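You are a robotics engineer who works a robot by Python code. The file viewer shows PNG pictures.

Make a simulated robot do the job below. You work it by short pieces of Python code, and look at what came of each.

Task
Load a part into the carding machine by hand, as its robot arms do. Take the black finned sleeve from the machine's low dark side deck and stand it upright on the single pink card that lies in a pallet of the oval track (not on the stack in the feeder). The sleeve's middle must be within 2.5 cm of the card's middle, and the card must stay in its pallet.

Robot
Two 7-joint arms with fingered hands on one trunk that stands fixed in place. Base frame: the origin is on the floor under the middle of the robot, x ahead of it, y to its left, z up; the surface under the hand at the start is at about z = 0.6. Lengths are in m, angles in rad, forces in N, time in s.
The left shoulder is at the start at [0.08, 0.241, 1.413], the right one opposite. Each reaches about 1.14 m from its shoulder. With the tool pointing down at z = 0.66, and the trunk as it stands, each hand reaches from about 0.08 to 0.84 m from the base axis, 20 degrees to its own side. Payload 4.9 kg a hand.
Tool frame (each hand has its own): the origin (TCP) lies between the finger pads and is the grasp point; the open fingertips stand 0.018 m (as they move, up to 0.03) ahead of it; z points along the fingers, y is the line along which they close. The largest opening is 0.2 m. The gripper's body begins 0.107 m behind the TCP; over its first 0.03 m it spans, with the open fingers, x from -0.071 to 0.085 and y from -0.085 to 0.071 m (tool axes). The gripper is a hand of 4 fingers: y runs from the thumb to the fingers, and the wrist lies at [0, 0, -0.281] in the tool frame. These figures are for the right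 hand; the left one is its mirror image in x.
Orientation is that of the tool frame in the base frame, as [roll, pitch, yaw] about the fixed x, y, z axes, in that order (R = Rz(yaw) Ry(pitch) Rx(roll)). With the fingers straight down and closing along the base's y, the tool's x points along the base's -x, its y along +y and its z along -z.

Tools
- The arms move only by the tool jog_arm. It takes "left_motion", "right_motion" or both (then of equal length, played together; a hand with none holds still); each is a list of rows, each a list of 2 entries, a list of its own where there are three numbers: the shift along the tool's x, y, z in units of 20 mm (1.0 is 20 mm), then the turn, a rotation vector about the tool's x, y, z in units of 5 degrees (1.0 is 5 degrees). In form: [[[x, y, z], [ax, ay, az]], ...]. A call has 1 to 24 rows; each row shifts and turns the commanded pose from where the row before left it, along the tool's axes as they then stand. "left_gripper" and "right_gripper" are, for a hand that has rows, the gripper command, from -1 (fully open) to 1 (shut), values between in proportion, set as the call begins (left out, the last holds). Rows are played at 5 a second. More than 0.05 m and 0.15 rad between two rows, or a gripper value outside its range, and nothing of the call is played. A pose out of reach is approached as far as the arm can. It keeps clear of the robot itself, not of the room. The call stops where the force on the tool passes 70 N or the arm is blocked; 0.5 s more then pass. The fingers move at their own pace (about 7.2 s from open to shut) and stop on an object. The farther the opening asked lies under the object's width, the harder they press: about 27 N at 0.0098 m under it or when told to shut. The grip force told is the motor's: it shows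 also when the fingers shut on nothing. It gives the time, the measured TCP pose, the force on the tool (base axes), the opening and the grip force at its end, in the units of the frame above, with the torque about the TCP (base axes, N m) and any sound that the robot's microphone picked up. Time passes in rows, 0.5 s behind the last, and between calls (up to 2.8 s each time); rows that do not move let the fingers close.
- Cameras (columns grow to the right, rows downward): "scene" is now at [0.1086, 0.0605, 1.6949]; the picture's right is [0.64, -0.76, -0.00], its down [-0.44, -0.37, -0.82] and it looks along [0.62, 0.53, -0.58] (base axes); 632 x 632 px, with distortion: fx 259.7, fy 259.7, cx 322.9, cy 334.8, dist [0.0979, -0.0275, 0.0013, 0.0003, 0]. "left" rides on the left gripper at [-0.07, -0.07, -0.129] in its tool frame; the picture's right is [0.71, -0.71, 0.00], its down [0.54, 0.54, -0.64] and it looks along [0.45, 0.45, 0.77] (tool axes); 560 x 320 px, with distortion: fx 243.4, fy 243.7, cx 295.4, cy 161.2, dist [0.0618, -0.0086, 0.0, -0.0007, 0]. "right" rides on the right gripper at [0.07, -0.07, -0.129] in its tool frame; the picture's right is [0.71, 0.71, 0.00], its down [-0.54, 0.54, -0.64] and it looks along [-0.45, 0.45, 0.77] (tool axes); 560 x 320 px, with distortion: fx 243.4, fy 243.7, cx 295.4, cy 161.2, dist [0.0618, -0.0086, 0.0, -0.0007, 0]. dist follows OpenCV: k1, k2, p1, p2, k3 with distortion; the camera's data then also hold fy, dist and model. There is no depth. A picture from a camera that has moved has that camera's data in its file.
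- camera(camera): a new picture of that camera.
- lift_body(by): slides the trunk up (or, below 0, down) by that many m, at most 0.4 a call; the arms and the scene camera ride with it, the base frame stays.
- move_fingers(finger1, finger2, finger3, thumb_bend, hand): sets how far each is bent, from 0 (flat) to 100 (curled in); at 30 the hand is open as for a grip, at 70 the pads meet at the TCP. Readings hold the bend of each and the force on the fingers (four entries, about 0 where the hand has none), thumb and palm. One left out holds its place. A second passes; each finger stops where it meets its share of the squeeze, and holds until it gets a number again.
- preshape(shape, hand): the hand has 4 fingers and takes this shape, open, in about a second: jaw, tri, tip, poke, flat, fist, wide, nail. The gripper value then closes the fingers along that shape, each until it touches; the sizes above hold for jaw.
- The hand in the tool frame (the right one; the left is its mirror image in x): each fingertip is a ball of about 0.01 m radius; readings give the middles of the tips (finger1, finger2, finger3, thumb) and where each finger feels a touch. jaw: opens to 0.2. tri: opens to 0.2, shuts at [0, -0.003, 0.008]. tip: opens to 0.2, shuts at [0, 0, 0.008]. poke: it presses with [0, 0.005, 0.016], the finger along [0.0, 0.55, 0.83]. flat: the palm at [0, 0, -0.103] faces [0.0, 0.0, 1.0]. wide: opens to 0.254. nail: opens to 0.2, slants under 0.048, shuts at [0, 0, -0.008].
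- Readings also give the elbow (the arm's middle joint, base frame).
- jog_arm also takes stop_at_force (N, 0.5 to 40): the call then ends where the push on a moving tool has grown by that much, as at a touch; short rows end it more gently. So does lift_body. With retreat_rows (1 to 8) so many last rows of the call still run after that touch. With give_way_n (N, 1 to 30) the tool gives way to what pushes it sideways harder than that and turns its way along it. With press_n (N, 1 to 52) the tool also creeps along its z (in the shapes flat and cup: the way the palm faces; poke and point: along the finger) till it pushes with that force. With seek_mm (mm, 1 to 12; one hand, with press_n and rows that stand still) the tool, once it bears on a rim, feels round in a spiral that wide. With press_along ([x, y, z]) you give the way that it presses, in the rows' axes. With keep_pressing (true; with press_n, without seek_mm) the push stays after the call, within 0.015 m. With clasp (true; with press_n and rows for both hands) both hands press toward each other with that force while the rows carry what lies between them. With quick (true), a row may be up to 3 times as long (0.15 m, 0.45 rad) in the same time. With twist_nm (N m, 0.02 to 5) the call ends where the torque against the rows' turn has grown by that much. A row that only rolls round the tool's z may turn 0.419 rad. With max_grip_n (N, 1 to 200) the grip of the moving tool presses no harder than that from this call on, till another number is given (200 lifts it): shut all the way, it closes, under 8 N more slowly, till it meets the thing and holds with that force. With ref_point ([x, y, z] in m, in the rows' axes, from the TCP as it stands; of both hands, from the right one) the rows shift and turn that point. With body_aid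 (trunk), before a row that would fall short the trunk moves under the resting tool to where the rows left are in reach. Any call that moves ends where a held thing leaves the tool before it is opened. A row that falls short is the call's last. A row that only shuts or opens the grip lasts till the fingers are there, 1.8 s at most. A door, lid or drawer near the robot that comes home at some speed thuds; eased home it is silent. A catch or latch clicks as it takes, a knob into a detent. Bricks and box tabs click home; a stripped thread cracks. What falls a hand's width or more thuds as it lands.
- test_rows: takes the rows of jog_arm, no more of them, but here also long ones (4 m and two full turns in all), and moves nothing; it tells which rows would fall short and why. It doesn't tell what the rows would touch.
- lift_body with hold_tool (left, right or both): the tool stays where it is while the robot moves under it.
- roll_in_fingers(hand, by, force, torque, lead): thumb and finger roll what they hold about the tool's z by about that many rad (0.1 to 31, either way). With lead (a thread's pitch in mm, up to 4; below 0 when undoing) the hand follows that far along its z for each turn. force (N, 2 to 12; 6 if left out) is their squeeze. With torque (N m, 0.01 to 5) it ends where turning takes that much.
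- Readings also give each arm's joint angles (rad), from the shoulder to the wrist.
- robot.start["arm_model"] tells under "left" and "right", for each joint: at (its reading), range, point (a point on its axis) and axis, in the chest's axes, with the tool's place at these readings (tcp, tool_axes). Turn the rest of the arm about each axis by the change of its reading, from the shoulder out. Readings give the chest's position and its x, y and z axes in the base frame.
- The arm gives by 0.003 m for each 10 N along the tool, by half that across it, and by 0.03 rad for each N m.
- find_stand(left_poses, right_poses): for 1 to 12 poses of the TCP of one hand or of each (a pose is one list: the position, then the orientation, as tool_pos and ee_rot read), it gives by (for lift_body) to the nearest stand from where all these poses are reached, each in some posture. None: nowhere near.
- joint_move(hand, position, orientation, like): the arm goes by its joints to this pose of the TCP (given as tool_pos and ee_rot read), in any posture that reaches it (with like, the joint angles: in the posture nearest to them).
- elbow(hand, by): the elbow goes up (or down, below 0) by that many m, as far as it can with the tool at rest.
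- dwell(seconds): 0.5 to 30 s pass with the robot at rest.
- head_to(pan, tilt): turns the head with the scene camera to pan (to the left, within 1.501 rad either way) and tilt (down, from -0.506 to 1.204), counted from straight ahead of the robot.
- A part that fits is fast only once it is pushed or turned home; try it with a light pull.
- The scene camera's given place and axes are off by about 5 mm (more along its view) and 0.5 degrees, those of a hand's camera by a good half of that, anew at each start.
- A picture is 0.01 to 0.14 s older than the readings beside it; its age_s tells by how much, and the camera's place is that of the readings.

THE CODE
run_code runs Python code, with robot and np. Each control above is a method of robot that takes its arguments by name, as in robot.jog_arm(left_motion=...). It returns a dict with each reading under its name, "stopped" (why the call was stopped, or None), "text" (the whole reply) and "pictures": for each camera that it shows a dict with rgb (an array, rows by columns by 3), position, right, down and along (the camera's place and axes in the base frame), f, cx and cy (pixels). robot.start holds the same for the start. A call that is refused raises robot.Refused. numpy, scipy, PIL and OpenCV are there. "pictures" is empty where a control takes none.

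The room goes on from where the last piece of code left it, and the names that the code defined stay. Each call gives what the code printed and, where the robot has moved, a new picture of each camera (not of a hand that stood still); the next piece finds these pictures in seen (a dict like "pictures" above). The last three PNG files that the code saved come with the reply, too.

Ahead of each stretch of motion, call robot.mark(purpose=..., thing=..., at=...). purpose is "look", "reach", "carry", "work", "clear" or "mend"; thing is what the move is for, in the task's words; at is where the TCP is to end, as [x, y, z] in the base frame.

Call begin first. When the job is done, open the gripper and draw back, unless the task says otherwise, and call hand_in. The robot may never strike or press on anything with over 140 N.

Request:
begin()

```text
The code runs in /workdir/runs/start0.
time: 0.0
left_tool_pos: [0.4714, 0.593, 1.2207]
left_ee_rot: [-3.138, -0.001, 3.14]
left_ft_force: [0.0, 0.3, 0.4]
left_wrist_torque: [-0.01, -0.02, 0.0]
left_finger_gap: 0.2002
left_finger_force: 0.1
left_shape: jaw
left_bend: [30.0, 30.0, 30.0, 30.0]
left_finger forces: [0.0, 0.0, 0.0, 0.0, 0.0, 0.1]
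left_fingertips: [[-0.1097, -0.0002, 0.0082], [-0.0001, 0.1103, 0.0078], [0.1097, -0.0007, 0.0077], [0.0, -0.1093, 0.0077]]
left_joint angles: [-0.134, 1.351, 1.183, 2.021, -1.525, -2.012, -0.26]
left_elbow: [0.5224, 0.2224, 1.3288]
right_tool_pos: [0.713, 0.0335, 1.2261]
right_ee_rot: [-3.14, 0.0, -3.14]
right_ft_force: [-0.9, -0.4, 0.0]
right_wrist_torque: [-0.03, 0.0, 0.01]
right_finger_gap: 0.2001
right_finger_force: 0.0
right_shape: jaw
right_bend: [30.0, 30.0, 30.0, 30.0]
right_finger forces: [0.0, 0.0, 0.0, 0.1, 0.0, 0.0]
right_fingertips: [[0.1087, -0.0005, 0.0084], [0.0001, 0.1091, 0.0078], [-0.1092, 0.0001, 0.0077], [0.0003, -0.1099, 0.0082]]
right_joint angles: [0.215, 1.367, -1.093, 1.489, 1.299, -2.016, -0.408]
right_elbow: [0.5177, -0.298, 1.3421]
trunk travel left (down, up): [-0.431, 0.409]
chest position: [0.0069, 0.0018, 1.4133]
chest axes: [[1.0, 0.0004, -0.0054], [-0.0004, 1.0, -0.0011], [0.0054, 0.0011, 1.0]]
head pan, tilt: [0.7, 0.613]
at 0 s; pictures: scene, right, left
```

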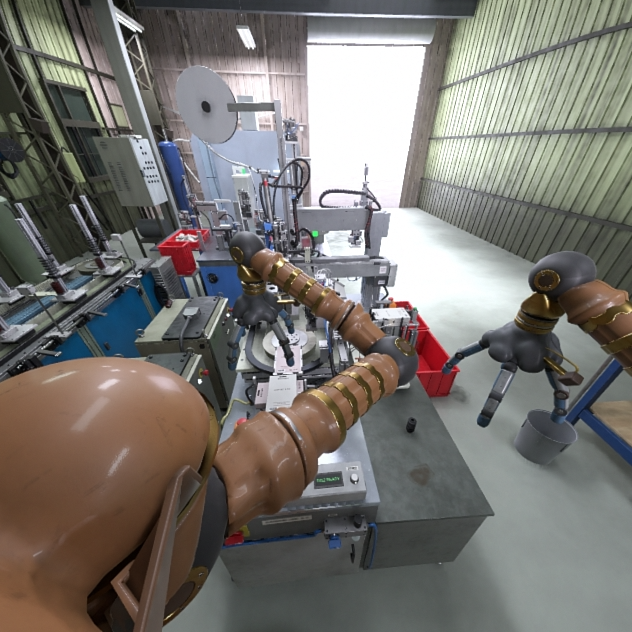

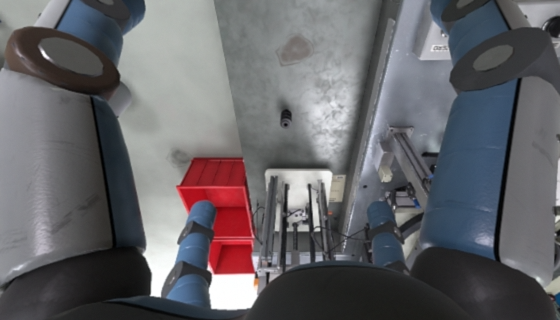

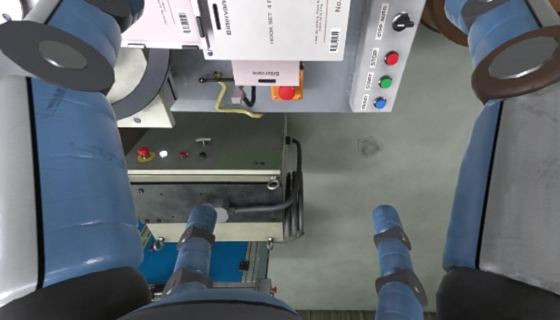

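```python
import cv2, pickle
from PIL import Image
S=robot.start
print(S.keys())
for k,p in S['pictures'].items():
    print(k,{a:(b if a!='rgb' else b.shape) for a,b in p.items()})
print(S['arm_model'])
def crop(p,x0,y0,x1,y1,s,name):
    im=p['rgb'] if isinstance(p,dict) else p
    Image.fromarray(im[y0:y1,x0:x1]).resize(((x1-x0)*s,(y1-y0)*s),Image.BICUBIC).save(name)
P=S['pictures']
crop(P['scene'],200,240,460,500,4,'a.png')
crop(P['left'],0,0,560,320,2,'b.png')
crop(P['right'],0,0,560,320,2,'c.png')
```

```text
dict_keys(['stopped', 'text', 'time', 'left_tool_pos', 'left_ee_rot', 'left_ft_force', 'left_wrist_torque', 'left_finger_gap', 'left_finger_force', 'left_shape', 'left_bend', 'left_finger forces', 'left_fingertips', 'left_joint angles', 'left_elbow', 'right_tool_pos', 'right_ee_rot', 'right_ft_force', 'right_wrist_torque', 'right_finger_gap', 'right_finger_force', 'right_shape', 'right_bend', 'right_finger forces', 'right_fingertips', 'right_joint angles', 'right_elbow', 'trunk travel left (down, up)', 'chest position', 'chest axes', 'head pan, tilt', 'pictures', 'arm_model'])
scene {'position': array([0.1086, 0.0605, 1.6949]), 'right': array([ 0.6447, -0.7645, -0.0026]), 'down': array([-0.4438, -0.3715, -0.8155]), 'along': array([ 0.6224,  0.5269, -0.5788]), 'f': 259.7, 'cx': 322.9, 'cy': 334.8, 'fy': 259.7, 'dist': array([ 0.0979, -0.0275,  0.0013,  0.0003,  0.    ]), 'model': 'radial', 'age_s': 0.049, 'rgb': (632, 632, 3)}
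right {'position': array([ 0.6433, -0.0358,  1.3541]), 'right': array([-0.7074,  0.7069, -0.0014]), 'down': array([0.5409, 0.5426, 0.6426]), 'along': array([ 0.455 ,  0.4538, -0.7662]), 'f': 243.4, 'cx': 295.4, 'cy': 161.2, 'fy': 243.7, 'dist': array([ 0.0618, -0.0086,  0.    , -0.0007,  0.    ]), 'model': 'radial', 'age_s': 0.024, 'rgb': (320, 560, 3)}
left {'position': array([0.5423, 0.5233, 1.3493]), 'right': array([-0.7068, -0.7074,  0.0016]), 'down': array([-0.5411,  0.5422,  0.6428]), 'along': array([-0.4556,  0.4534, -0.7661]), 'f': 243.4, 'cx': 295.4, 'cy': 161.2, 'fy': 243.7, 'dist': array([ 0.0618, -0.0086,  0.    , -0.0007,  0.    ]), 'model': 'radial', 'age_s': 0.047, 'rgb': (320, 560, 3)}
{'left': {'at': [-0.13509, 1.35071, 1.18403, 2.02022, -1.52577, -2.01289, -0.25988], 'range': [[-1.8675, 1.8675], [-1.15192, 2.16421], [-2.56563, 2.56563], [0.03491, 2.56563], [-2.86234, 2.86234], [-2.00713, 2.00713], [-3.00197, 3.00197]], 'point': [[0.0718, 0.2393, 0.1111], [0.0724, 0.2394, 0.0008], [0.2023, 0.2218, -0.0278], [0.5138, 0.2182, -0.0793], [0.5224, 0.345, -0.0243], [0.456, 0.5901, 0.0954], [0.4566, 0.5901, 0.0254]], 'axis': [[-0.0054, -0.0011, 1.0], [-0.1347, -0.9909, -0.0018], [-0.9681, 0.1312, 0.2133], [0.1447, -0.4021, 0.9041], [0.2365, -0.8732, -0.4262], [0.9663, 0.2572, 0.0094], [-0.0095, -0.0006, 1.0]], 'slides': [False, False, False, False, False, False, False], 'tcp': [0.4586, 0.5903, -0.1853], 'tool_axes': [[-1.0, -0.0001, -0.0095], [-0.0001, 1.0, 0.0006], [0.0095, 0.0006, -1.0]]}, 'right': {'at': [0.21398, 1.36747, -1.09293, 1.48964, 1.29905, -2.01655, -0.40893], 'range': [[-1.8675, 1.8675], [-1.15192, 2.16421], [-2.56563, 2.56563], [0.03491, 2.56563], [-2.86234, 2.86234], [-2.00713, 2.00713], [-3.00197, 3.00197]], 'point': [[0.0718, -0.2426, 0.1106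], [0.0724, -0.2425, 0.0003], [0.201, -0.2704, -0.0262], [0.5124, -0.3003, -0.0691], [0.5977, -0.2024, -0.0212], [0.697, 0.03, 0.101], [0.6977, 0.0301, 0.031]], 'axis': [[0.0054, 0.0011, -1.0], [-0.2124, -0.9772, -0.0022], [0.9581, -0.2078, -0.197], [0.0729, -0.4884, 0.8696], [0.3537, 0.8279, 0.4353], [0.9179, -0.3968, 0.0089], [0.01, 0.0008, -0.9999]], 'slides': [False, False, False, False, False, False, False], 'tcp': [0.6998, 0.0302, -0.1797], 'tool_axes': [[-0.9999, -0.0008, -0.01], [-0.0008, 1.0, 0.0008], [0.01, 0.0008, -0.9999]]}}
at 0 s; pictures: a.png, b.png, c.png
```

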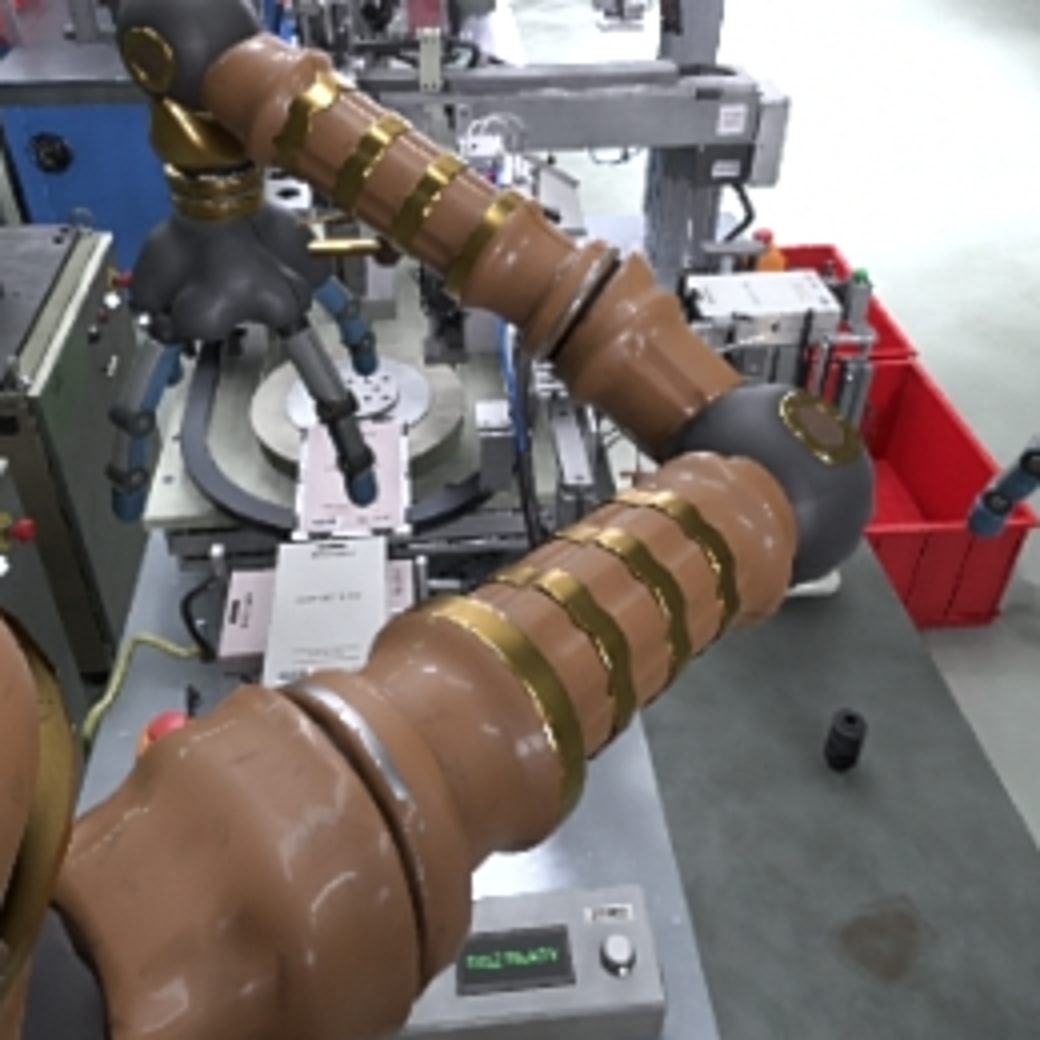

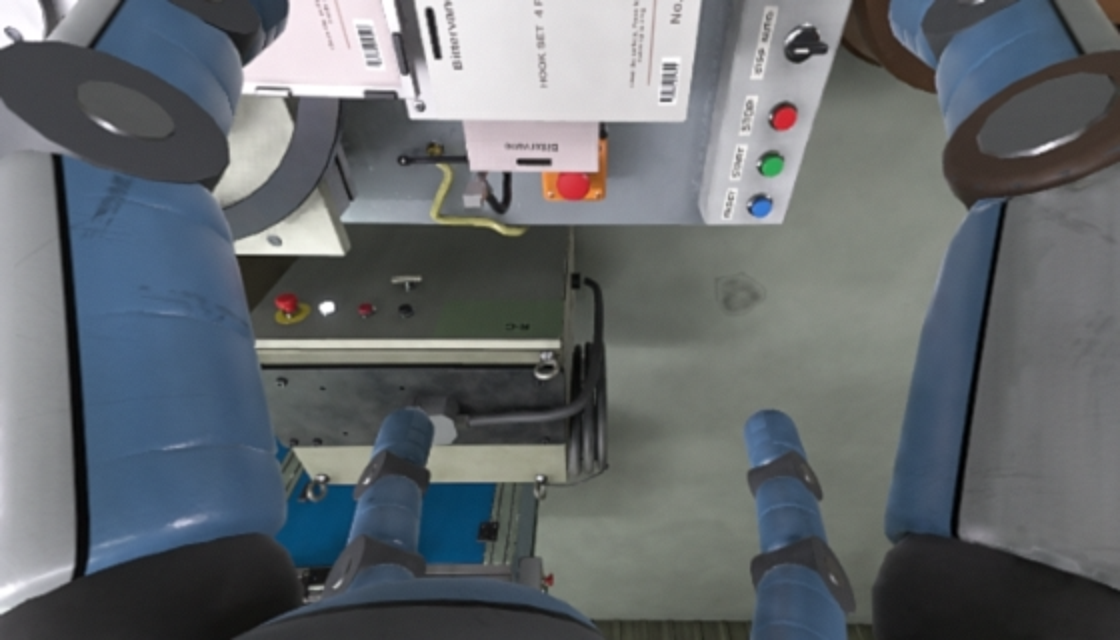

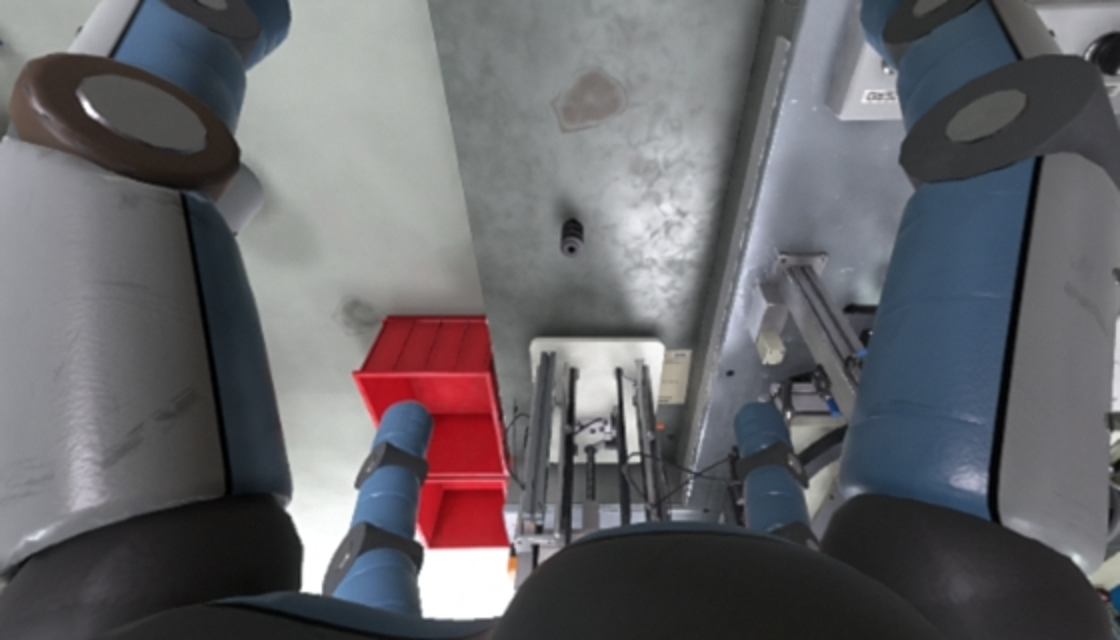

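```python
from scipy.spatial.transform import Rotation as Rot
def K(p): return np.array([[p['f'],0,p['cx']],[0,p['fy'],p['cy']],[0,0,1.]])
def RC(p): return np.stack([p['right'],p['down'],p['along']],1)
def ray(p,u,v):
    n=cv2.undistortPointsIter(np.array([[[u,v]]],float),K(p),np.array(p['dist']),None,None,(3,100,1e-9))[0,0]
    d=RC(p)@np.array([n[0],n[1],1]); return np.array(p['position']),d/np.linalg.norm(d)
def onz(p,u,v,z):
    o,d=ray(p,u,v); return o+d*(z-o[2])/d[2]
def proj(p,X):
    X=np.atleast_2d(X); c=(X-p['position'])@RC(p)
    return cv2.projectPoints(c,np.zeros(3),np.zeros(3),K(p),np.array(p['dist']))[0][:,0]
def tri(*obs):
    A=np.zeros((3,3));b=np.zeros(3);rs=[]
    for p,u,v in obs:
        o,d=ray(p,u,v);M=np.eye(3)-np.outer(d,d);A+=M;b+=M@o;rs.append((o,M))
    X=np.linalg.solve(A,b); return X,[round(float(np.linalg.norm(M@(X-o))),4) for o,M in rs]
np.set_printoptions(precision=4,suppress=True)
def avg(cam,n=6):
    ps=[robot.camera(camera=cam)['pictures'][cam] for i in range(n)]
    p=dict(ps[-1]); p['rgb']=np.mean([q['rgb'].astype(float) for q in ps],0).round().astype(np.uint8); return p
s0,l0,r0=avg('scene'),avg('left'),avg('right')
crop(s0,391,405,431,445,20,'a.png')
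crop(r0,266,98,306,138,20,'b.png')
crop(s0,240,320,340,420,10,'c.png')
print(tri((s0,411,425),(r0,286,118)))
```

```text
(array([0.9681, 0.243 , 0.6185]), [0.0025, 0.0025])
at 0 s; pictures: a.png, b.png, c.png
```

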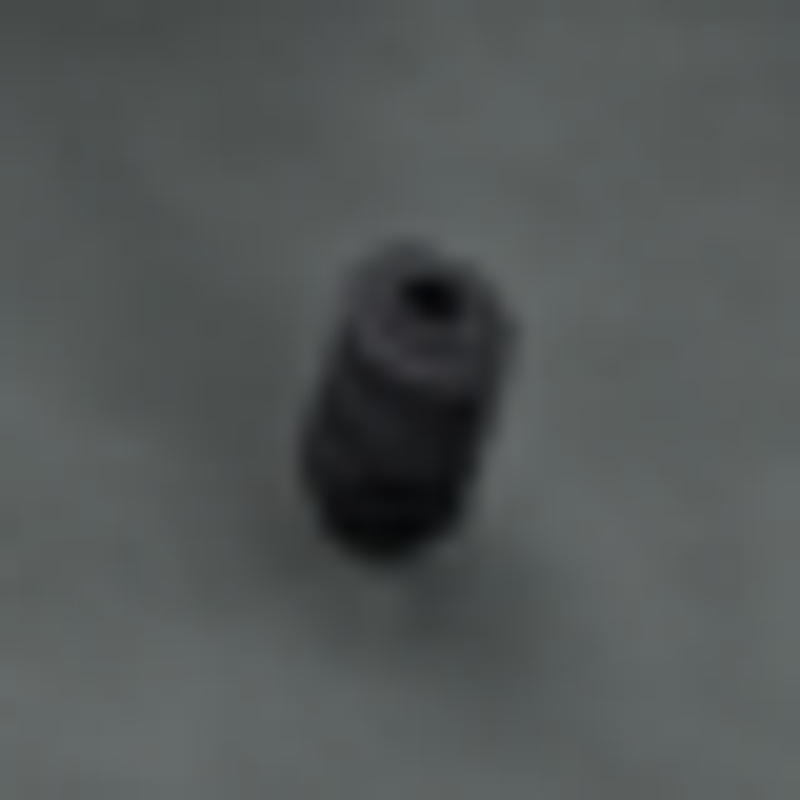

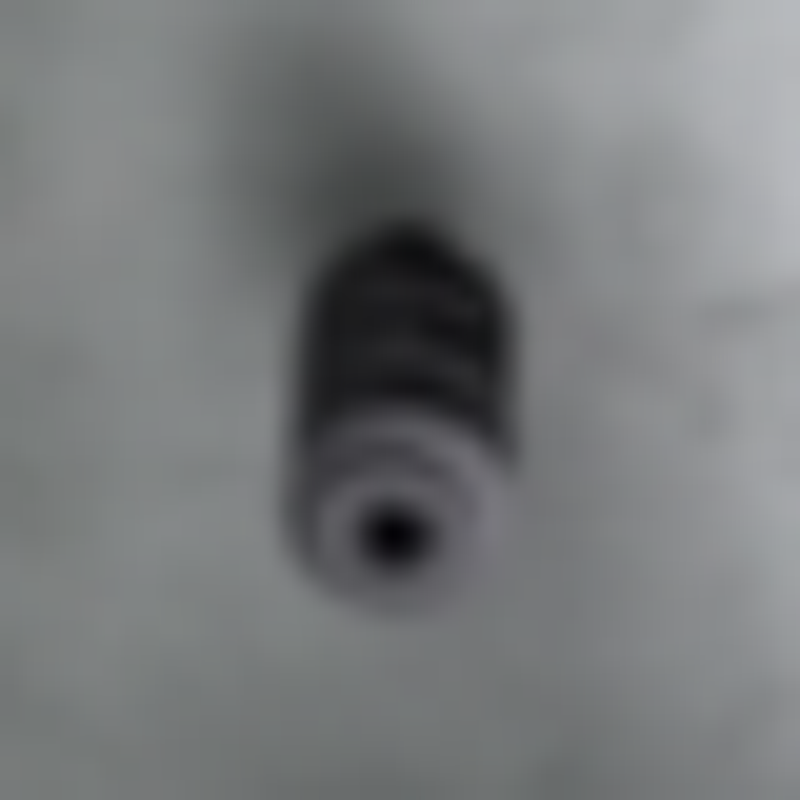

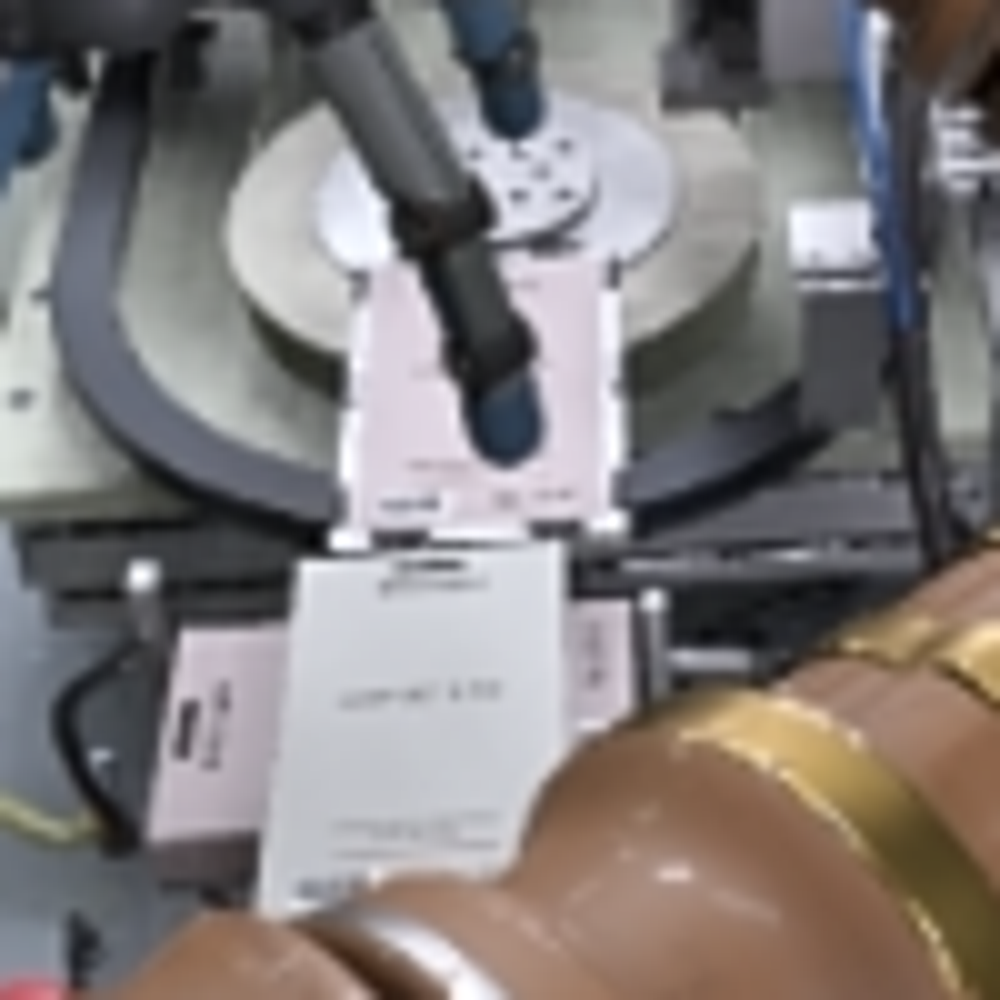

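```python
def uv(x0,y0,s,X,Y): return (x0+X/s-0.5,y0+Y/s-0.5)
top=tri((s0,*uv(391,405,20,430,297)),(r0,*uv(266,98,20,396,535)));print('top',top)
for z in (0.58,0.59,0.6,0.61): print(z,onz(s0,*uv(391,405,20,385,500),z),onz(r0,*uv(266,98,20,408,290),z))
crop(l0,100,0,260,100,7,'a.png')
crop(l0,180,0,420,130,5,'b.png')
crop(s0,220,180,460,420,5,'c.png')
```

```text
top (array([0.9734, 0.2463, 0.6508]), [0.0033, 0.0033])
0.58 [0.9735 0.2457 0.58  ] [0.9662 0.2383 0.58  ]
0.59 [0.9657 0.244  0.59  ] [0.9621 0.2347 0.59  ]
0.6 [0.958  0.2424 0.6   ] [0.9579 0.2312 0.6   ]
0.61 [0.9502 0.2407 0.61  ] [0.9537 0.2276 0.61  ]
at 0 s; pictures: a.png, b.png, c.png
```

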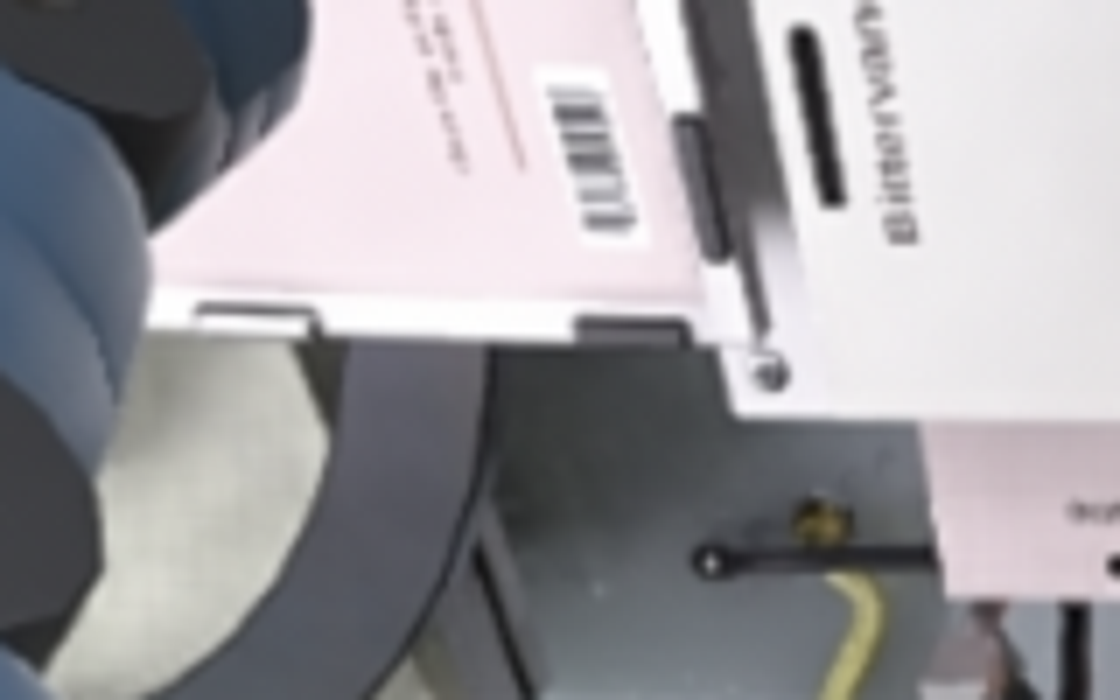

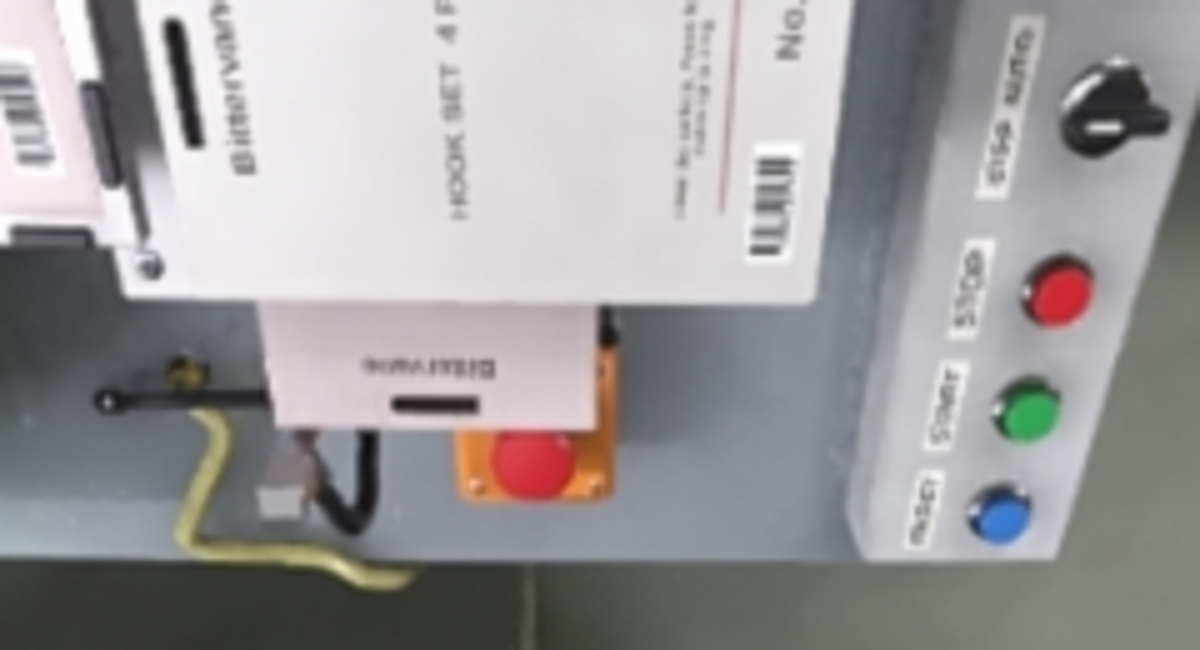

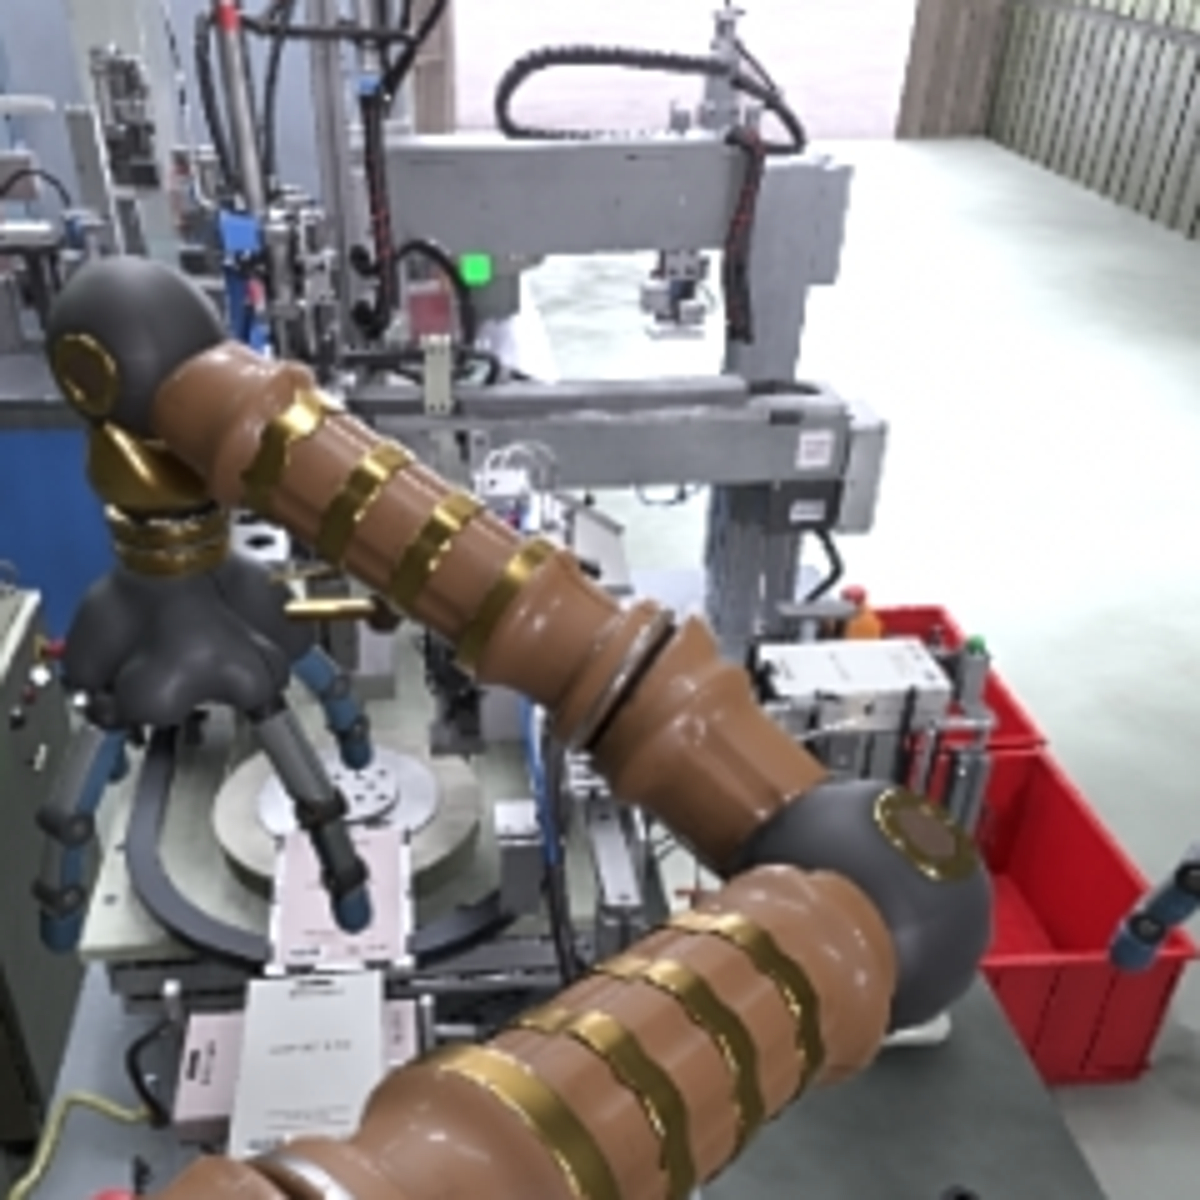

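```python
sc=lambda X,Y:uv(240,320,10,X,Y)
la=lambda X,Y:uv(100,0,7,X,Y)
lb=lambda X,Y:uv(180,0,5,X,Y)
print('barcode pink',tri((s0,*sc(410,503)),(l0,*la(593,160))))
print('pink corner',tri((s0,*sc(352,528)),(l0,*la(705,305))))
print('white slot',tri((s0,*sc(433,566)),(l0,*la(818,118))))
print('white corner',tri((s0,*sc(299,562)),(l0,*la(735,417))))
print('white barcode',tri((s0,*sc(335,886)),(l0,*lb(772,205))))
print('stack slot',tri((s0,*sc(186,729)),(l0,*lb(436,404))))
print('stack corner',tri((s0,*sc(181,630)),(l0,*lb(276,428))),tri((s0,*sc(148,838)),(l0,*lb(597,430))))
for z in (0.95,0.97,1.0):
    print(z,[onz(s0,*sc(*q),z) for q in [(352,528),(606,520),(602,262),(372,268)]])
```

```text
barcode pink (array([0.5909, 0.6839, 0.9754]), [0.0061, 0.0061])
pink corner (array([0.5641, 0.6895, 0.9777]), [0.005, 0.005])
white slot (array([0.5652, 0.6428, 0.9863]), [0.0049, 0.0049])
white corner (array([0.5508, 0.7129, 0.9552]), [0.0027, 0.0027])
white barcode (array([0.4392, 0.5527, 0.9916]), [0.0044, 0.0044])
stack slot (array([0.4631, 0.6678, 0.9645]), [0.0043, 0.0043])
stack corner (array([0.4944, 0.7121, 0.9615]), [0.004, 0.004]) (array([0.4217, 0.6357, 0.9678]), [0.0038, 0.0038])
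0.95 [array([0.5796, 0.719 , 0.95  ]), array([0.6494, 0.6422, 0.95  ]), array([0.7727, 0.765 , 0.95  ]), array([0.701 , 0.8439, 0.95  ])]
0.97 [array([0.567 , 0.7013, 0.97  ]), array([0.6349, 0.6266, 0.97  ]), array([0.7548, 0.7461, 0.97  ]), array([0.6851, 0.8229, 0.97  ])]
1.0 [array([0.548 , 0.6748, 1.    ]), array([0.6131, 0.6031, 1.    ]), array([0.7281, 0.7178, 1.    ]), array([0.6612, 0.7914, 1.    ])]
at 0 s; pictures: none, as the robot has not moved
```

```python
def UV(X): X=np.array(X); return np.array([(X[0]+X[1])/2**.5,(X[0]-X[1])/2**.5,X[2]])
for n,q in dict(plateL=(266,170),plateR=(331,171),stain=(295,50)).items():
    X=onz(r0,*q,0.6);print(n,X,UV(X))
X=tri((s0,420.5,474.5),(r0,295,50));print('stain',X)
X=tri((s0,360,461),(r0,420,60));print('box corner',X,UV(X[0]))
X=tri((s0,458.5,371),(r0,177,186));print('bin corner',X,UV(X[0]))
X=tri((s0,242,421),(l0,286,92));print('estop',X,UV(X[0]))
print('deck corner',onz(s0,494,515,0.6),UV(onz(s0,494,515,0.6)))
for z in (0.7,0.75,0.8): print('table corner',z,UV(onz(s0,379,502,z)),UV(onz(l0,171,110,z)))
R0=Rot.from_euler('xyz',[np.pi,0,np.pi])
def ori(tilt,az,yaw=0):
    # lean the fingers by tilt toward azimuth az, after a yaw of the straight-down pose
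    ax=np.array([np.sin(np.radians(az)),-np.cos(np.radians(az)),0])
    return Rot.from_rotvec(ax*np.radians(tilt))*Rot.from_euler('z',yaw,degrees=True)*R0
print(ori(15,0).as_matrix())
for t in (0,10,12,15,18,20,25):
    r=robot.find_stand(left_poses=[[0.97,0.243,0.635]+list(ori(t,0).as_euler('xyz'))]);print(t,r['text'])
Image.fromarray(s0['rgb']).resize((1264,1264),Image.BICUBIC).save('a.png')
crop(r0,220,130,450,290,5,'b.png')
```

```text
plateL [1.2116 0.3582 0.6   ] [1.11   0.6035 0.6   ]
plateR [1.0235 0.5536 0.6   ] [1.1152 0.3322 0.6   ]
stain [0.7949 0.1129 0.6   ] [0.6419 0.4822 0.6   ]
stain (array([0.7992, 0.1198, 0.5857]), [0.0042, 0.0042])
box corner (array([0.5785, 0.2884, 0.7889]), [0.0011, 0.0011]) [0.613  0.2052 0.7889]
bin corner (array([2.1054, 0.2565, 0.1457]), [0.0002, 0.0002]) [1.6701 1.3074 0.1457]
estop (array([0.3931, 0.7011, 0.8448]), [0.0039, 0.0039]) [ 0.7738 -0.2178  0.8448]
deck corner [ 0.83   -0.1254  0.6   ] [0.4983 0.6756 0.6   ]
table corner 0.7 [0.5214 0.257  0.7   ] [ 1.1144 -0.3366  0.7   ]
table corner 0.75 [0.5012 0.2457 0.75  ] [ 1.0866 -0.3096  0.75  ]
table corner 0.8 [0.481  0.2345 0.8   ] [ 1.0589 -0.2827  0.8   ]
[[-0.9659  0.      0.2588]
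 [ 0.      1.      0.    ]
 [-0.2588  0.     -0.9659]]
0 by: None
10 by: None
12 by: None
15 by: None
18 by: -0.4
20 by: -0.4
25 by: -0.4
at 0 s; pictures: scene, a.png, b.png
```

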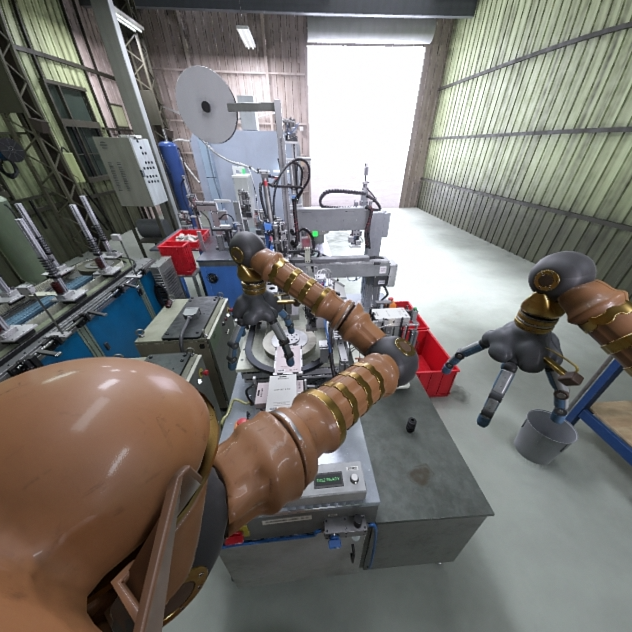

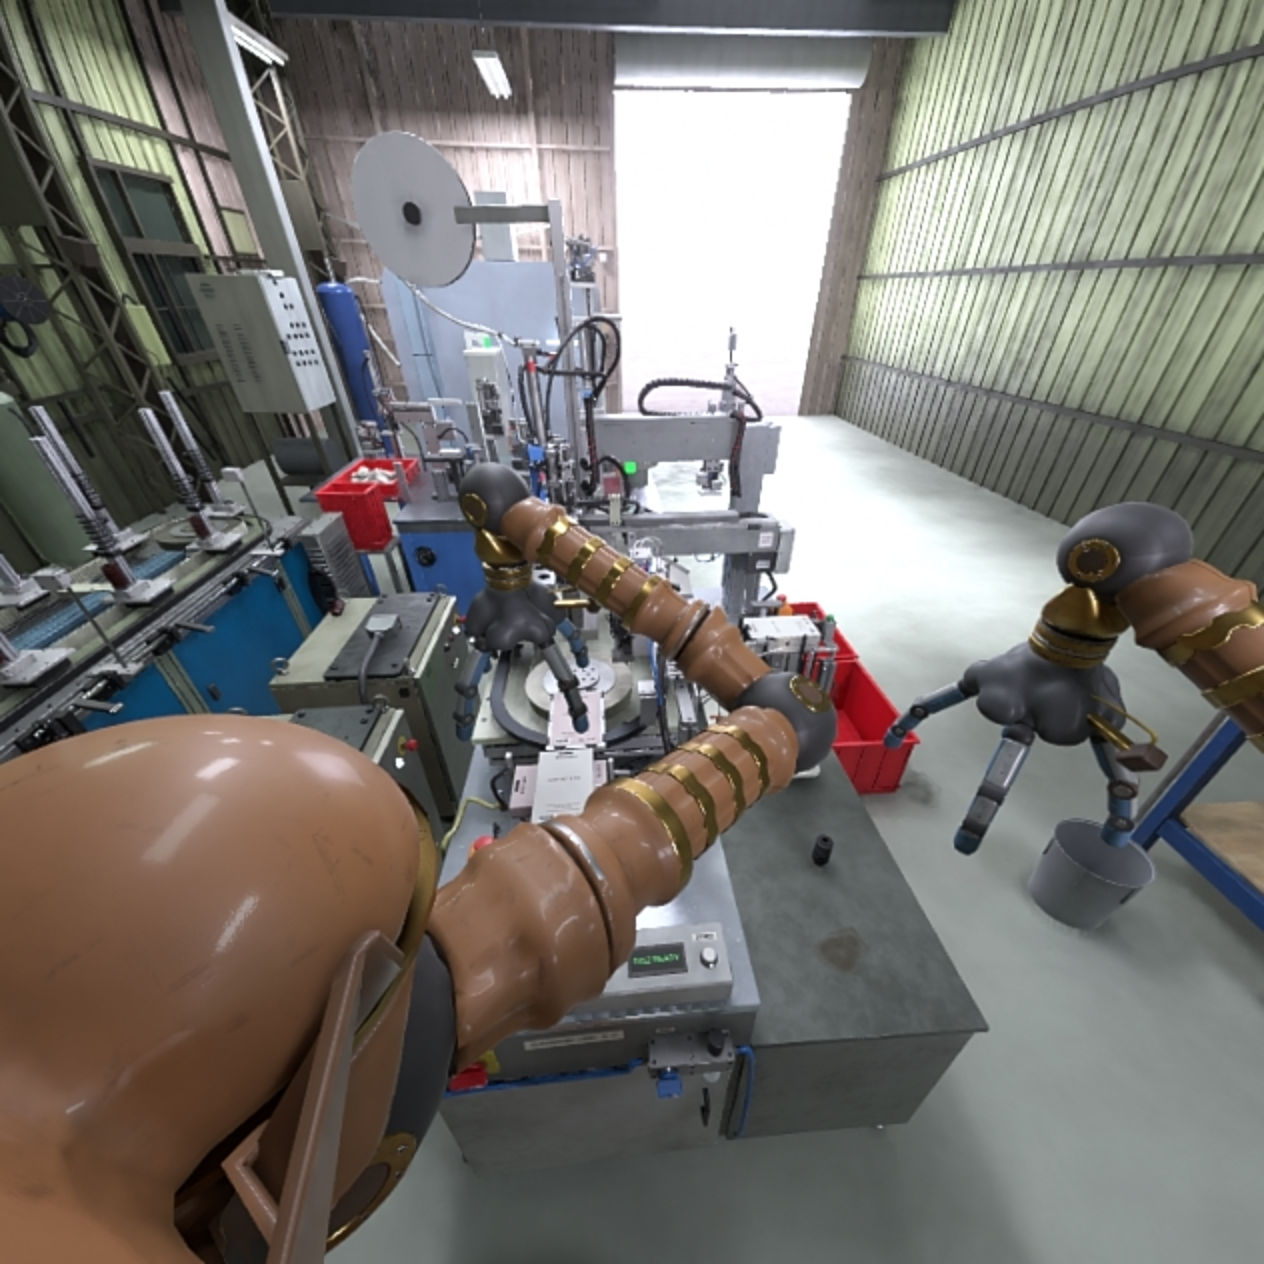

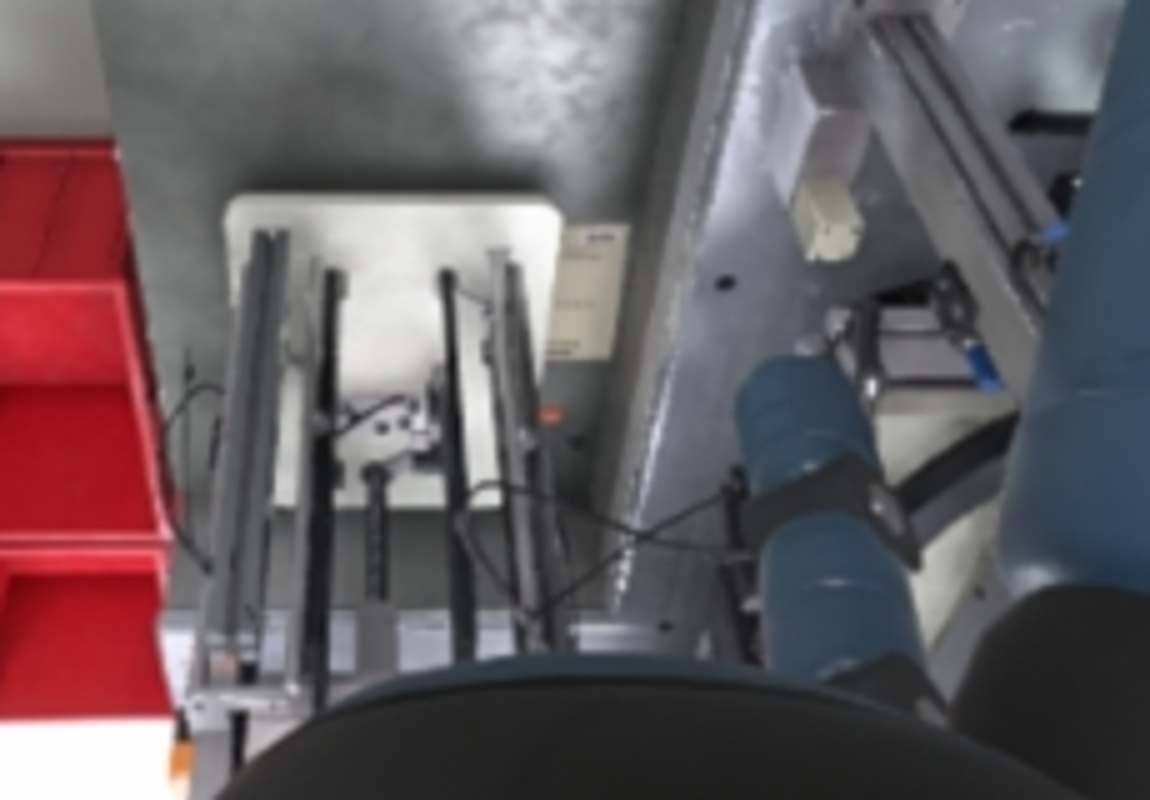

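```python
from scipy.optimize import least_squares
AM=S['arm_model']['left']
def fk(q,cp=None,ca=None):
    cp=np.array(S['chest position'] if cp is None else cp); ca=np.array(S['chest axes'] if ca is None else ca).T
    Rm=np.eye(3);t=np.zeros(3);pts=[]
    for i in range(7):
        p=np.array(AM['point'][i]);a=np.array(AM['axis'][i]);a=a/np.linalg.norm(a)
        pts.append(cp+ca@(Rm@p+t))
        Ri=Rot.from_rotvec(a*(q[i]-AM['at'][i])).as_matrix()
        t=t+Rm@(p-Ri@p);Rm=Rm@Ri
    return cp+ca@(Rm@np.array(AM['tcp'])+t), ca@Rm@np.array(AM['tool_axes']).T, np.array(pts)
q0=np.array(S['left_joint angles'])
print(fk(q0))
for q4 in (0.035,0.1,0.2,0.3,0.4,0.5,0.6,0.7,0.8,0.9):
    q=q0.copy();q[3]=q4;pts=fk(q)[2];print(q4,np.linalg.norm(pts[5]-pts[1]))
sh=fk(q0)[2][1]
for t in (15,18,20,22,25,28,30,35):
    w=np.array([0.97,0.243,0.63])-0.281*ori(t,0).as_matrix()[:,2]
    print(t,[round(float(np.linalg.norm(w-sh-[0,0,b])),3) for b in (-0.2,-0.25,-0.3,-0.35,-0.4)], robot.find_stand(left_poses=[[0.97,0.243,0.63]+list(ori(t,0).as_euler('xyz'))])['text'])
```

```text
(array([0.4639, 0.5929, 1.2254]), array([[-1.    , -0.0016,  0.0053],
       [-0.0016,  1.    ,  0.0016],
       [-0.0053,  0.0016, -1.    ]]), array([[0.0792, 0.2413, 1.5237],
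       [0.0792, 0.2412, 1.4134],
       [0.209 , 0.2238, 1.3842],
       [0.5202, 0.2206, 1.3312],
       [0.5288, 0.3474, 1.3861],
       [0.4625, 0.5924, 1.5061],
       [0.4628, 0.5924, 1.4361]]))
0.035 0.8613892065851048
0.1 0.8631376470515271
0.2 0.8640499030409612
0.3 0.8628058196206554
0.4 0.8594085174722119
0.5 0.8538665261295864
0.6 0.8461937638477787
0.7 0.8364095047668445
0.8 0.8245383335634994
0.9 0.8106100878722033
15 [0.876, 0.859, 0.845, 0.834, 0.826] by: None
18 [0.864, 0.847, 0.833, 0.821, 0.812] by: -0.4
20 [0.856, 0.839, 0.824, 0.813, 0.804] by: -0.4
22 [0.849, 0.832, 0.817, 0.804, 0.795] by: -0.4
25 [0.839, 0.821, 0.805, 0.792, 0.783] by: -0.4
28 [0.83, 0.811, 0.795, 0.781, 0.771] by: -0.4
30 [0.824, 0.804, 0.788, 0.774, 0.763] by: -0.4
35 [0.811, 0.79, 0.772, 0.757, 0.746] by: -0.4
at 0 s; pictures: scene
```

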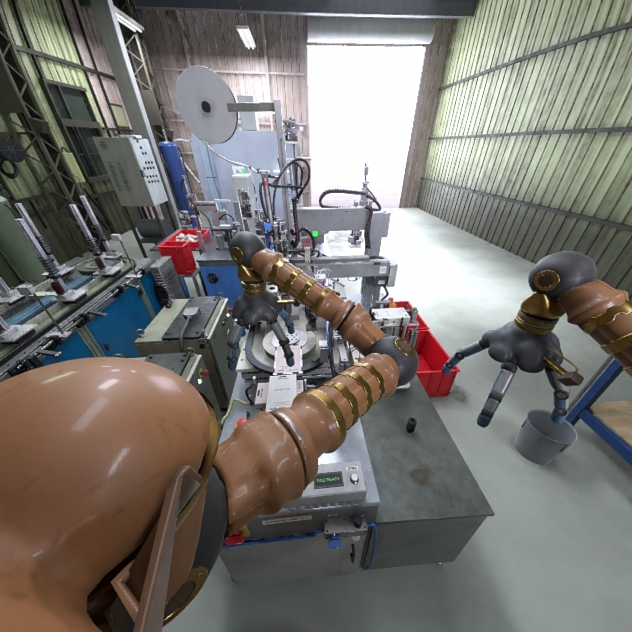

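```python
from scipy.spatial.transform import Slerp
last=S
def pose(r=None):
    r=r or last
    return np.array(r['left_tool_pos']),Rot.from_euler('xyz',r['left_ee_rot'])
def rows_of(p,R,poses):
    rows=[]
    for p2,R2 in poses:
        rows.append([(R.inv().apply(np.array(p2)-p)/0.02).tolist(),(np.degrees((R.inv()*R2).as_rotvec())/5).tolist()])
        p,R=np.array(p2),R2
    return rows
p,R=pose()
for t in (12,15,18,20):
    for b in (0.28,0.32,0.36):
        r=robot.test_rows(left_motion=rows_of(p,R,[([0.92,0.25,1.15],ori(t,0)),([0.975,0.243,0.625+b],ori(t,0))]))
        print(t,b,r['text'])
```

```text
12 0.28 left hand would fall short: row 2 (row 2: the arm is stretched; short by 0.009 m and 0.0 rad; the last pose is in reach with the trunk moved by -0.05 m; with body_aid the robot looks for a place from which the rows are in reach)
left fingertips at the last pose, as now bent (base frame): [[1.084, 0.244, 0.921], [0.976, 0.353, 0.898], [0.869, 0.243, 0.875], [0.977, 0.133, 0.898]]
12 0.32 every row is in reach
left fingertips at the last pose, as now bent (base frame): [[1.084, 0.243, 0.961], [0.976, 0.353, 0.938], [0.869, 0.243, 0.915], [0.977, 0.133, 0.938]]
12 0.36 every row is in reach
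left fingertips at the last pose, as now bent (base frame): [[1.084, 0.243, 1.001], [0.976, 0.353, 0.978], [0.869, 0.243, 0.955], [0.977, 0.133, 0.978]]
15 0.28 left hand would fall short: row 2 (row 2: the arm would meet the other arm; short by 0.074 m and 0.0 rad; another posture of the arm reaches the last pose; with body_aid the robot looks for a place from which the rows are in reach)
left fingertips at the last pose, as now bent (base frame): [[1.083, 0.244, 0.927], [0.977, 0.354, 0.898], [0.871, 0.243, 0.869], [0.977, 0.134, 0.898]]
15 0.32 left hand would fall short: row 2 (row 2: the arm would meet the other arm; short by 0.03 m and 0.0 rad; another posture of the arm reaches the last pose; with body_aid the robot looks for a place from which the rows are in reach)
left fingertips at the last pose, as now bent (base frame): [[1.083, 0.243, 0.967], [0.977, 0.353, 0.938], [0.871, 0.243, 0.909], [0.977, 0.133, 0.938]]
15 0.36 every row is in reach
left fingertips at the last pose, as now bent (base frame): [[1.083, 0.243, 1.007], [0.977, 0.353, 0.978], [0.871, 0.243, 0.949], [0.977, 0.133, 0.978]]
18 0.28 left hand would fall short: row 2 (row 2: the arm would meet the other arm; short by 0.082 m and 0.0 rad; another posture of the arm reaches the last pose; with body_aid the robot looks for a place from which the rows are in reach)
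left fingertips at the last pose, as now bent (base frame): [[1.082, 0.244, 0.932], [0.977, 0.354, 0.898], [0.873, 0.243, 0.864], [0.978, 0.134, 0.898]]
18 0.32 left hand would fall short: row 2 (row 2: the arm would meet the other arm; short by 0.042 m and 0.0 rad; another posture of the arm reaches the last pose; with body_aid the robot looks for a place from which the rows are in reach)
left fingertips at the last pose, as now bent (base frame): [[1.082, 0.243, 0.972], [0.977, 0.353, 0.938], [0.873, 0.243, 0.904], [0.978, 0.133, 0.938]]
18 0.36 every row is in reach
left fingertips at the last pose, as now bent (base frame): [[1.082, 0.243, 1.012], [0.977, 0.353, 0.978], [0.873, 0.243, 0.944], [0.977, 0.133, 0.978]]
20 0.28 left hand would fall short: row 2 (row 2: the arm would meet the other arm; short by 0.094 m and 0.0 rad; another posture of the arm reaches the last pose; with body_aid the robot looks for a place from which the rows are in reach)
left fingertips at the last pose, as now bent (base frame): [[1.081, 0.244, 0.936], [0.977, 0.354, 0.899], [0.874, 0.243, 0.861], [0.978, 0.134, 0.898]]
20 0.32 left hand would fall short: row 2 (row 2: the arm would meet the other arm; short by 0.053 m and 0.0 rad; another posture of the arm reaches the last pose; with body_aid the robot looks for a place from which the rows are in reach)
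left fingertips at the last pose, as now bent (base frame): [[1.081, 0.243, 0.976], [0.977, 0.353, 0.939], [0.874, 0.243, 0.901], [0.978, 0.133, 0.938]]
20 0.36 every row is in reach
left fingertips at the last pose, as now bent (base frame): [[1.081, 0.243, 1.016], [0.977, 0.353, 0.978], [0.874, 0.243, 0.94], [0.978, 0.133, 0.978]]
at 0 s; pictures: scene
```

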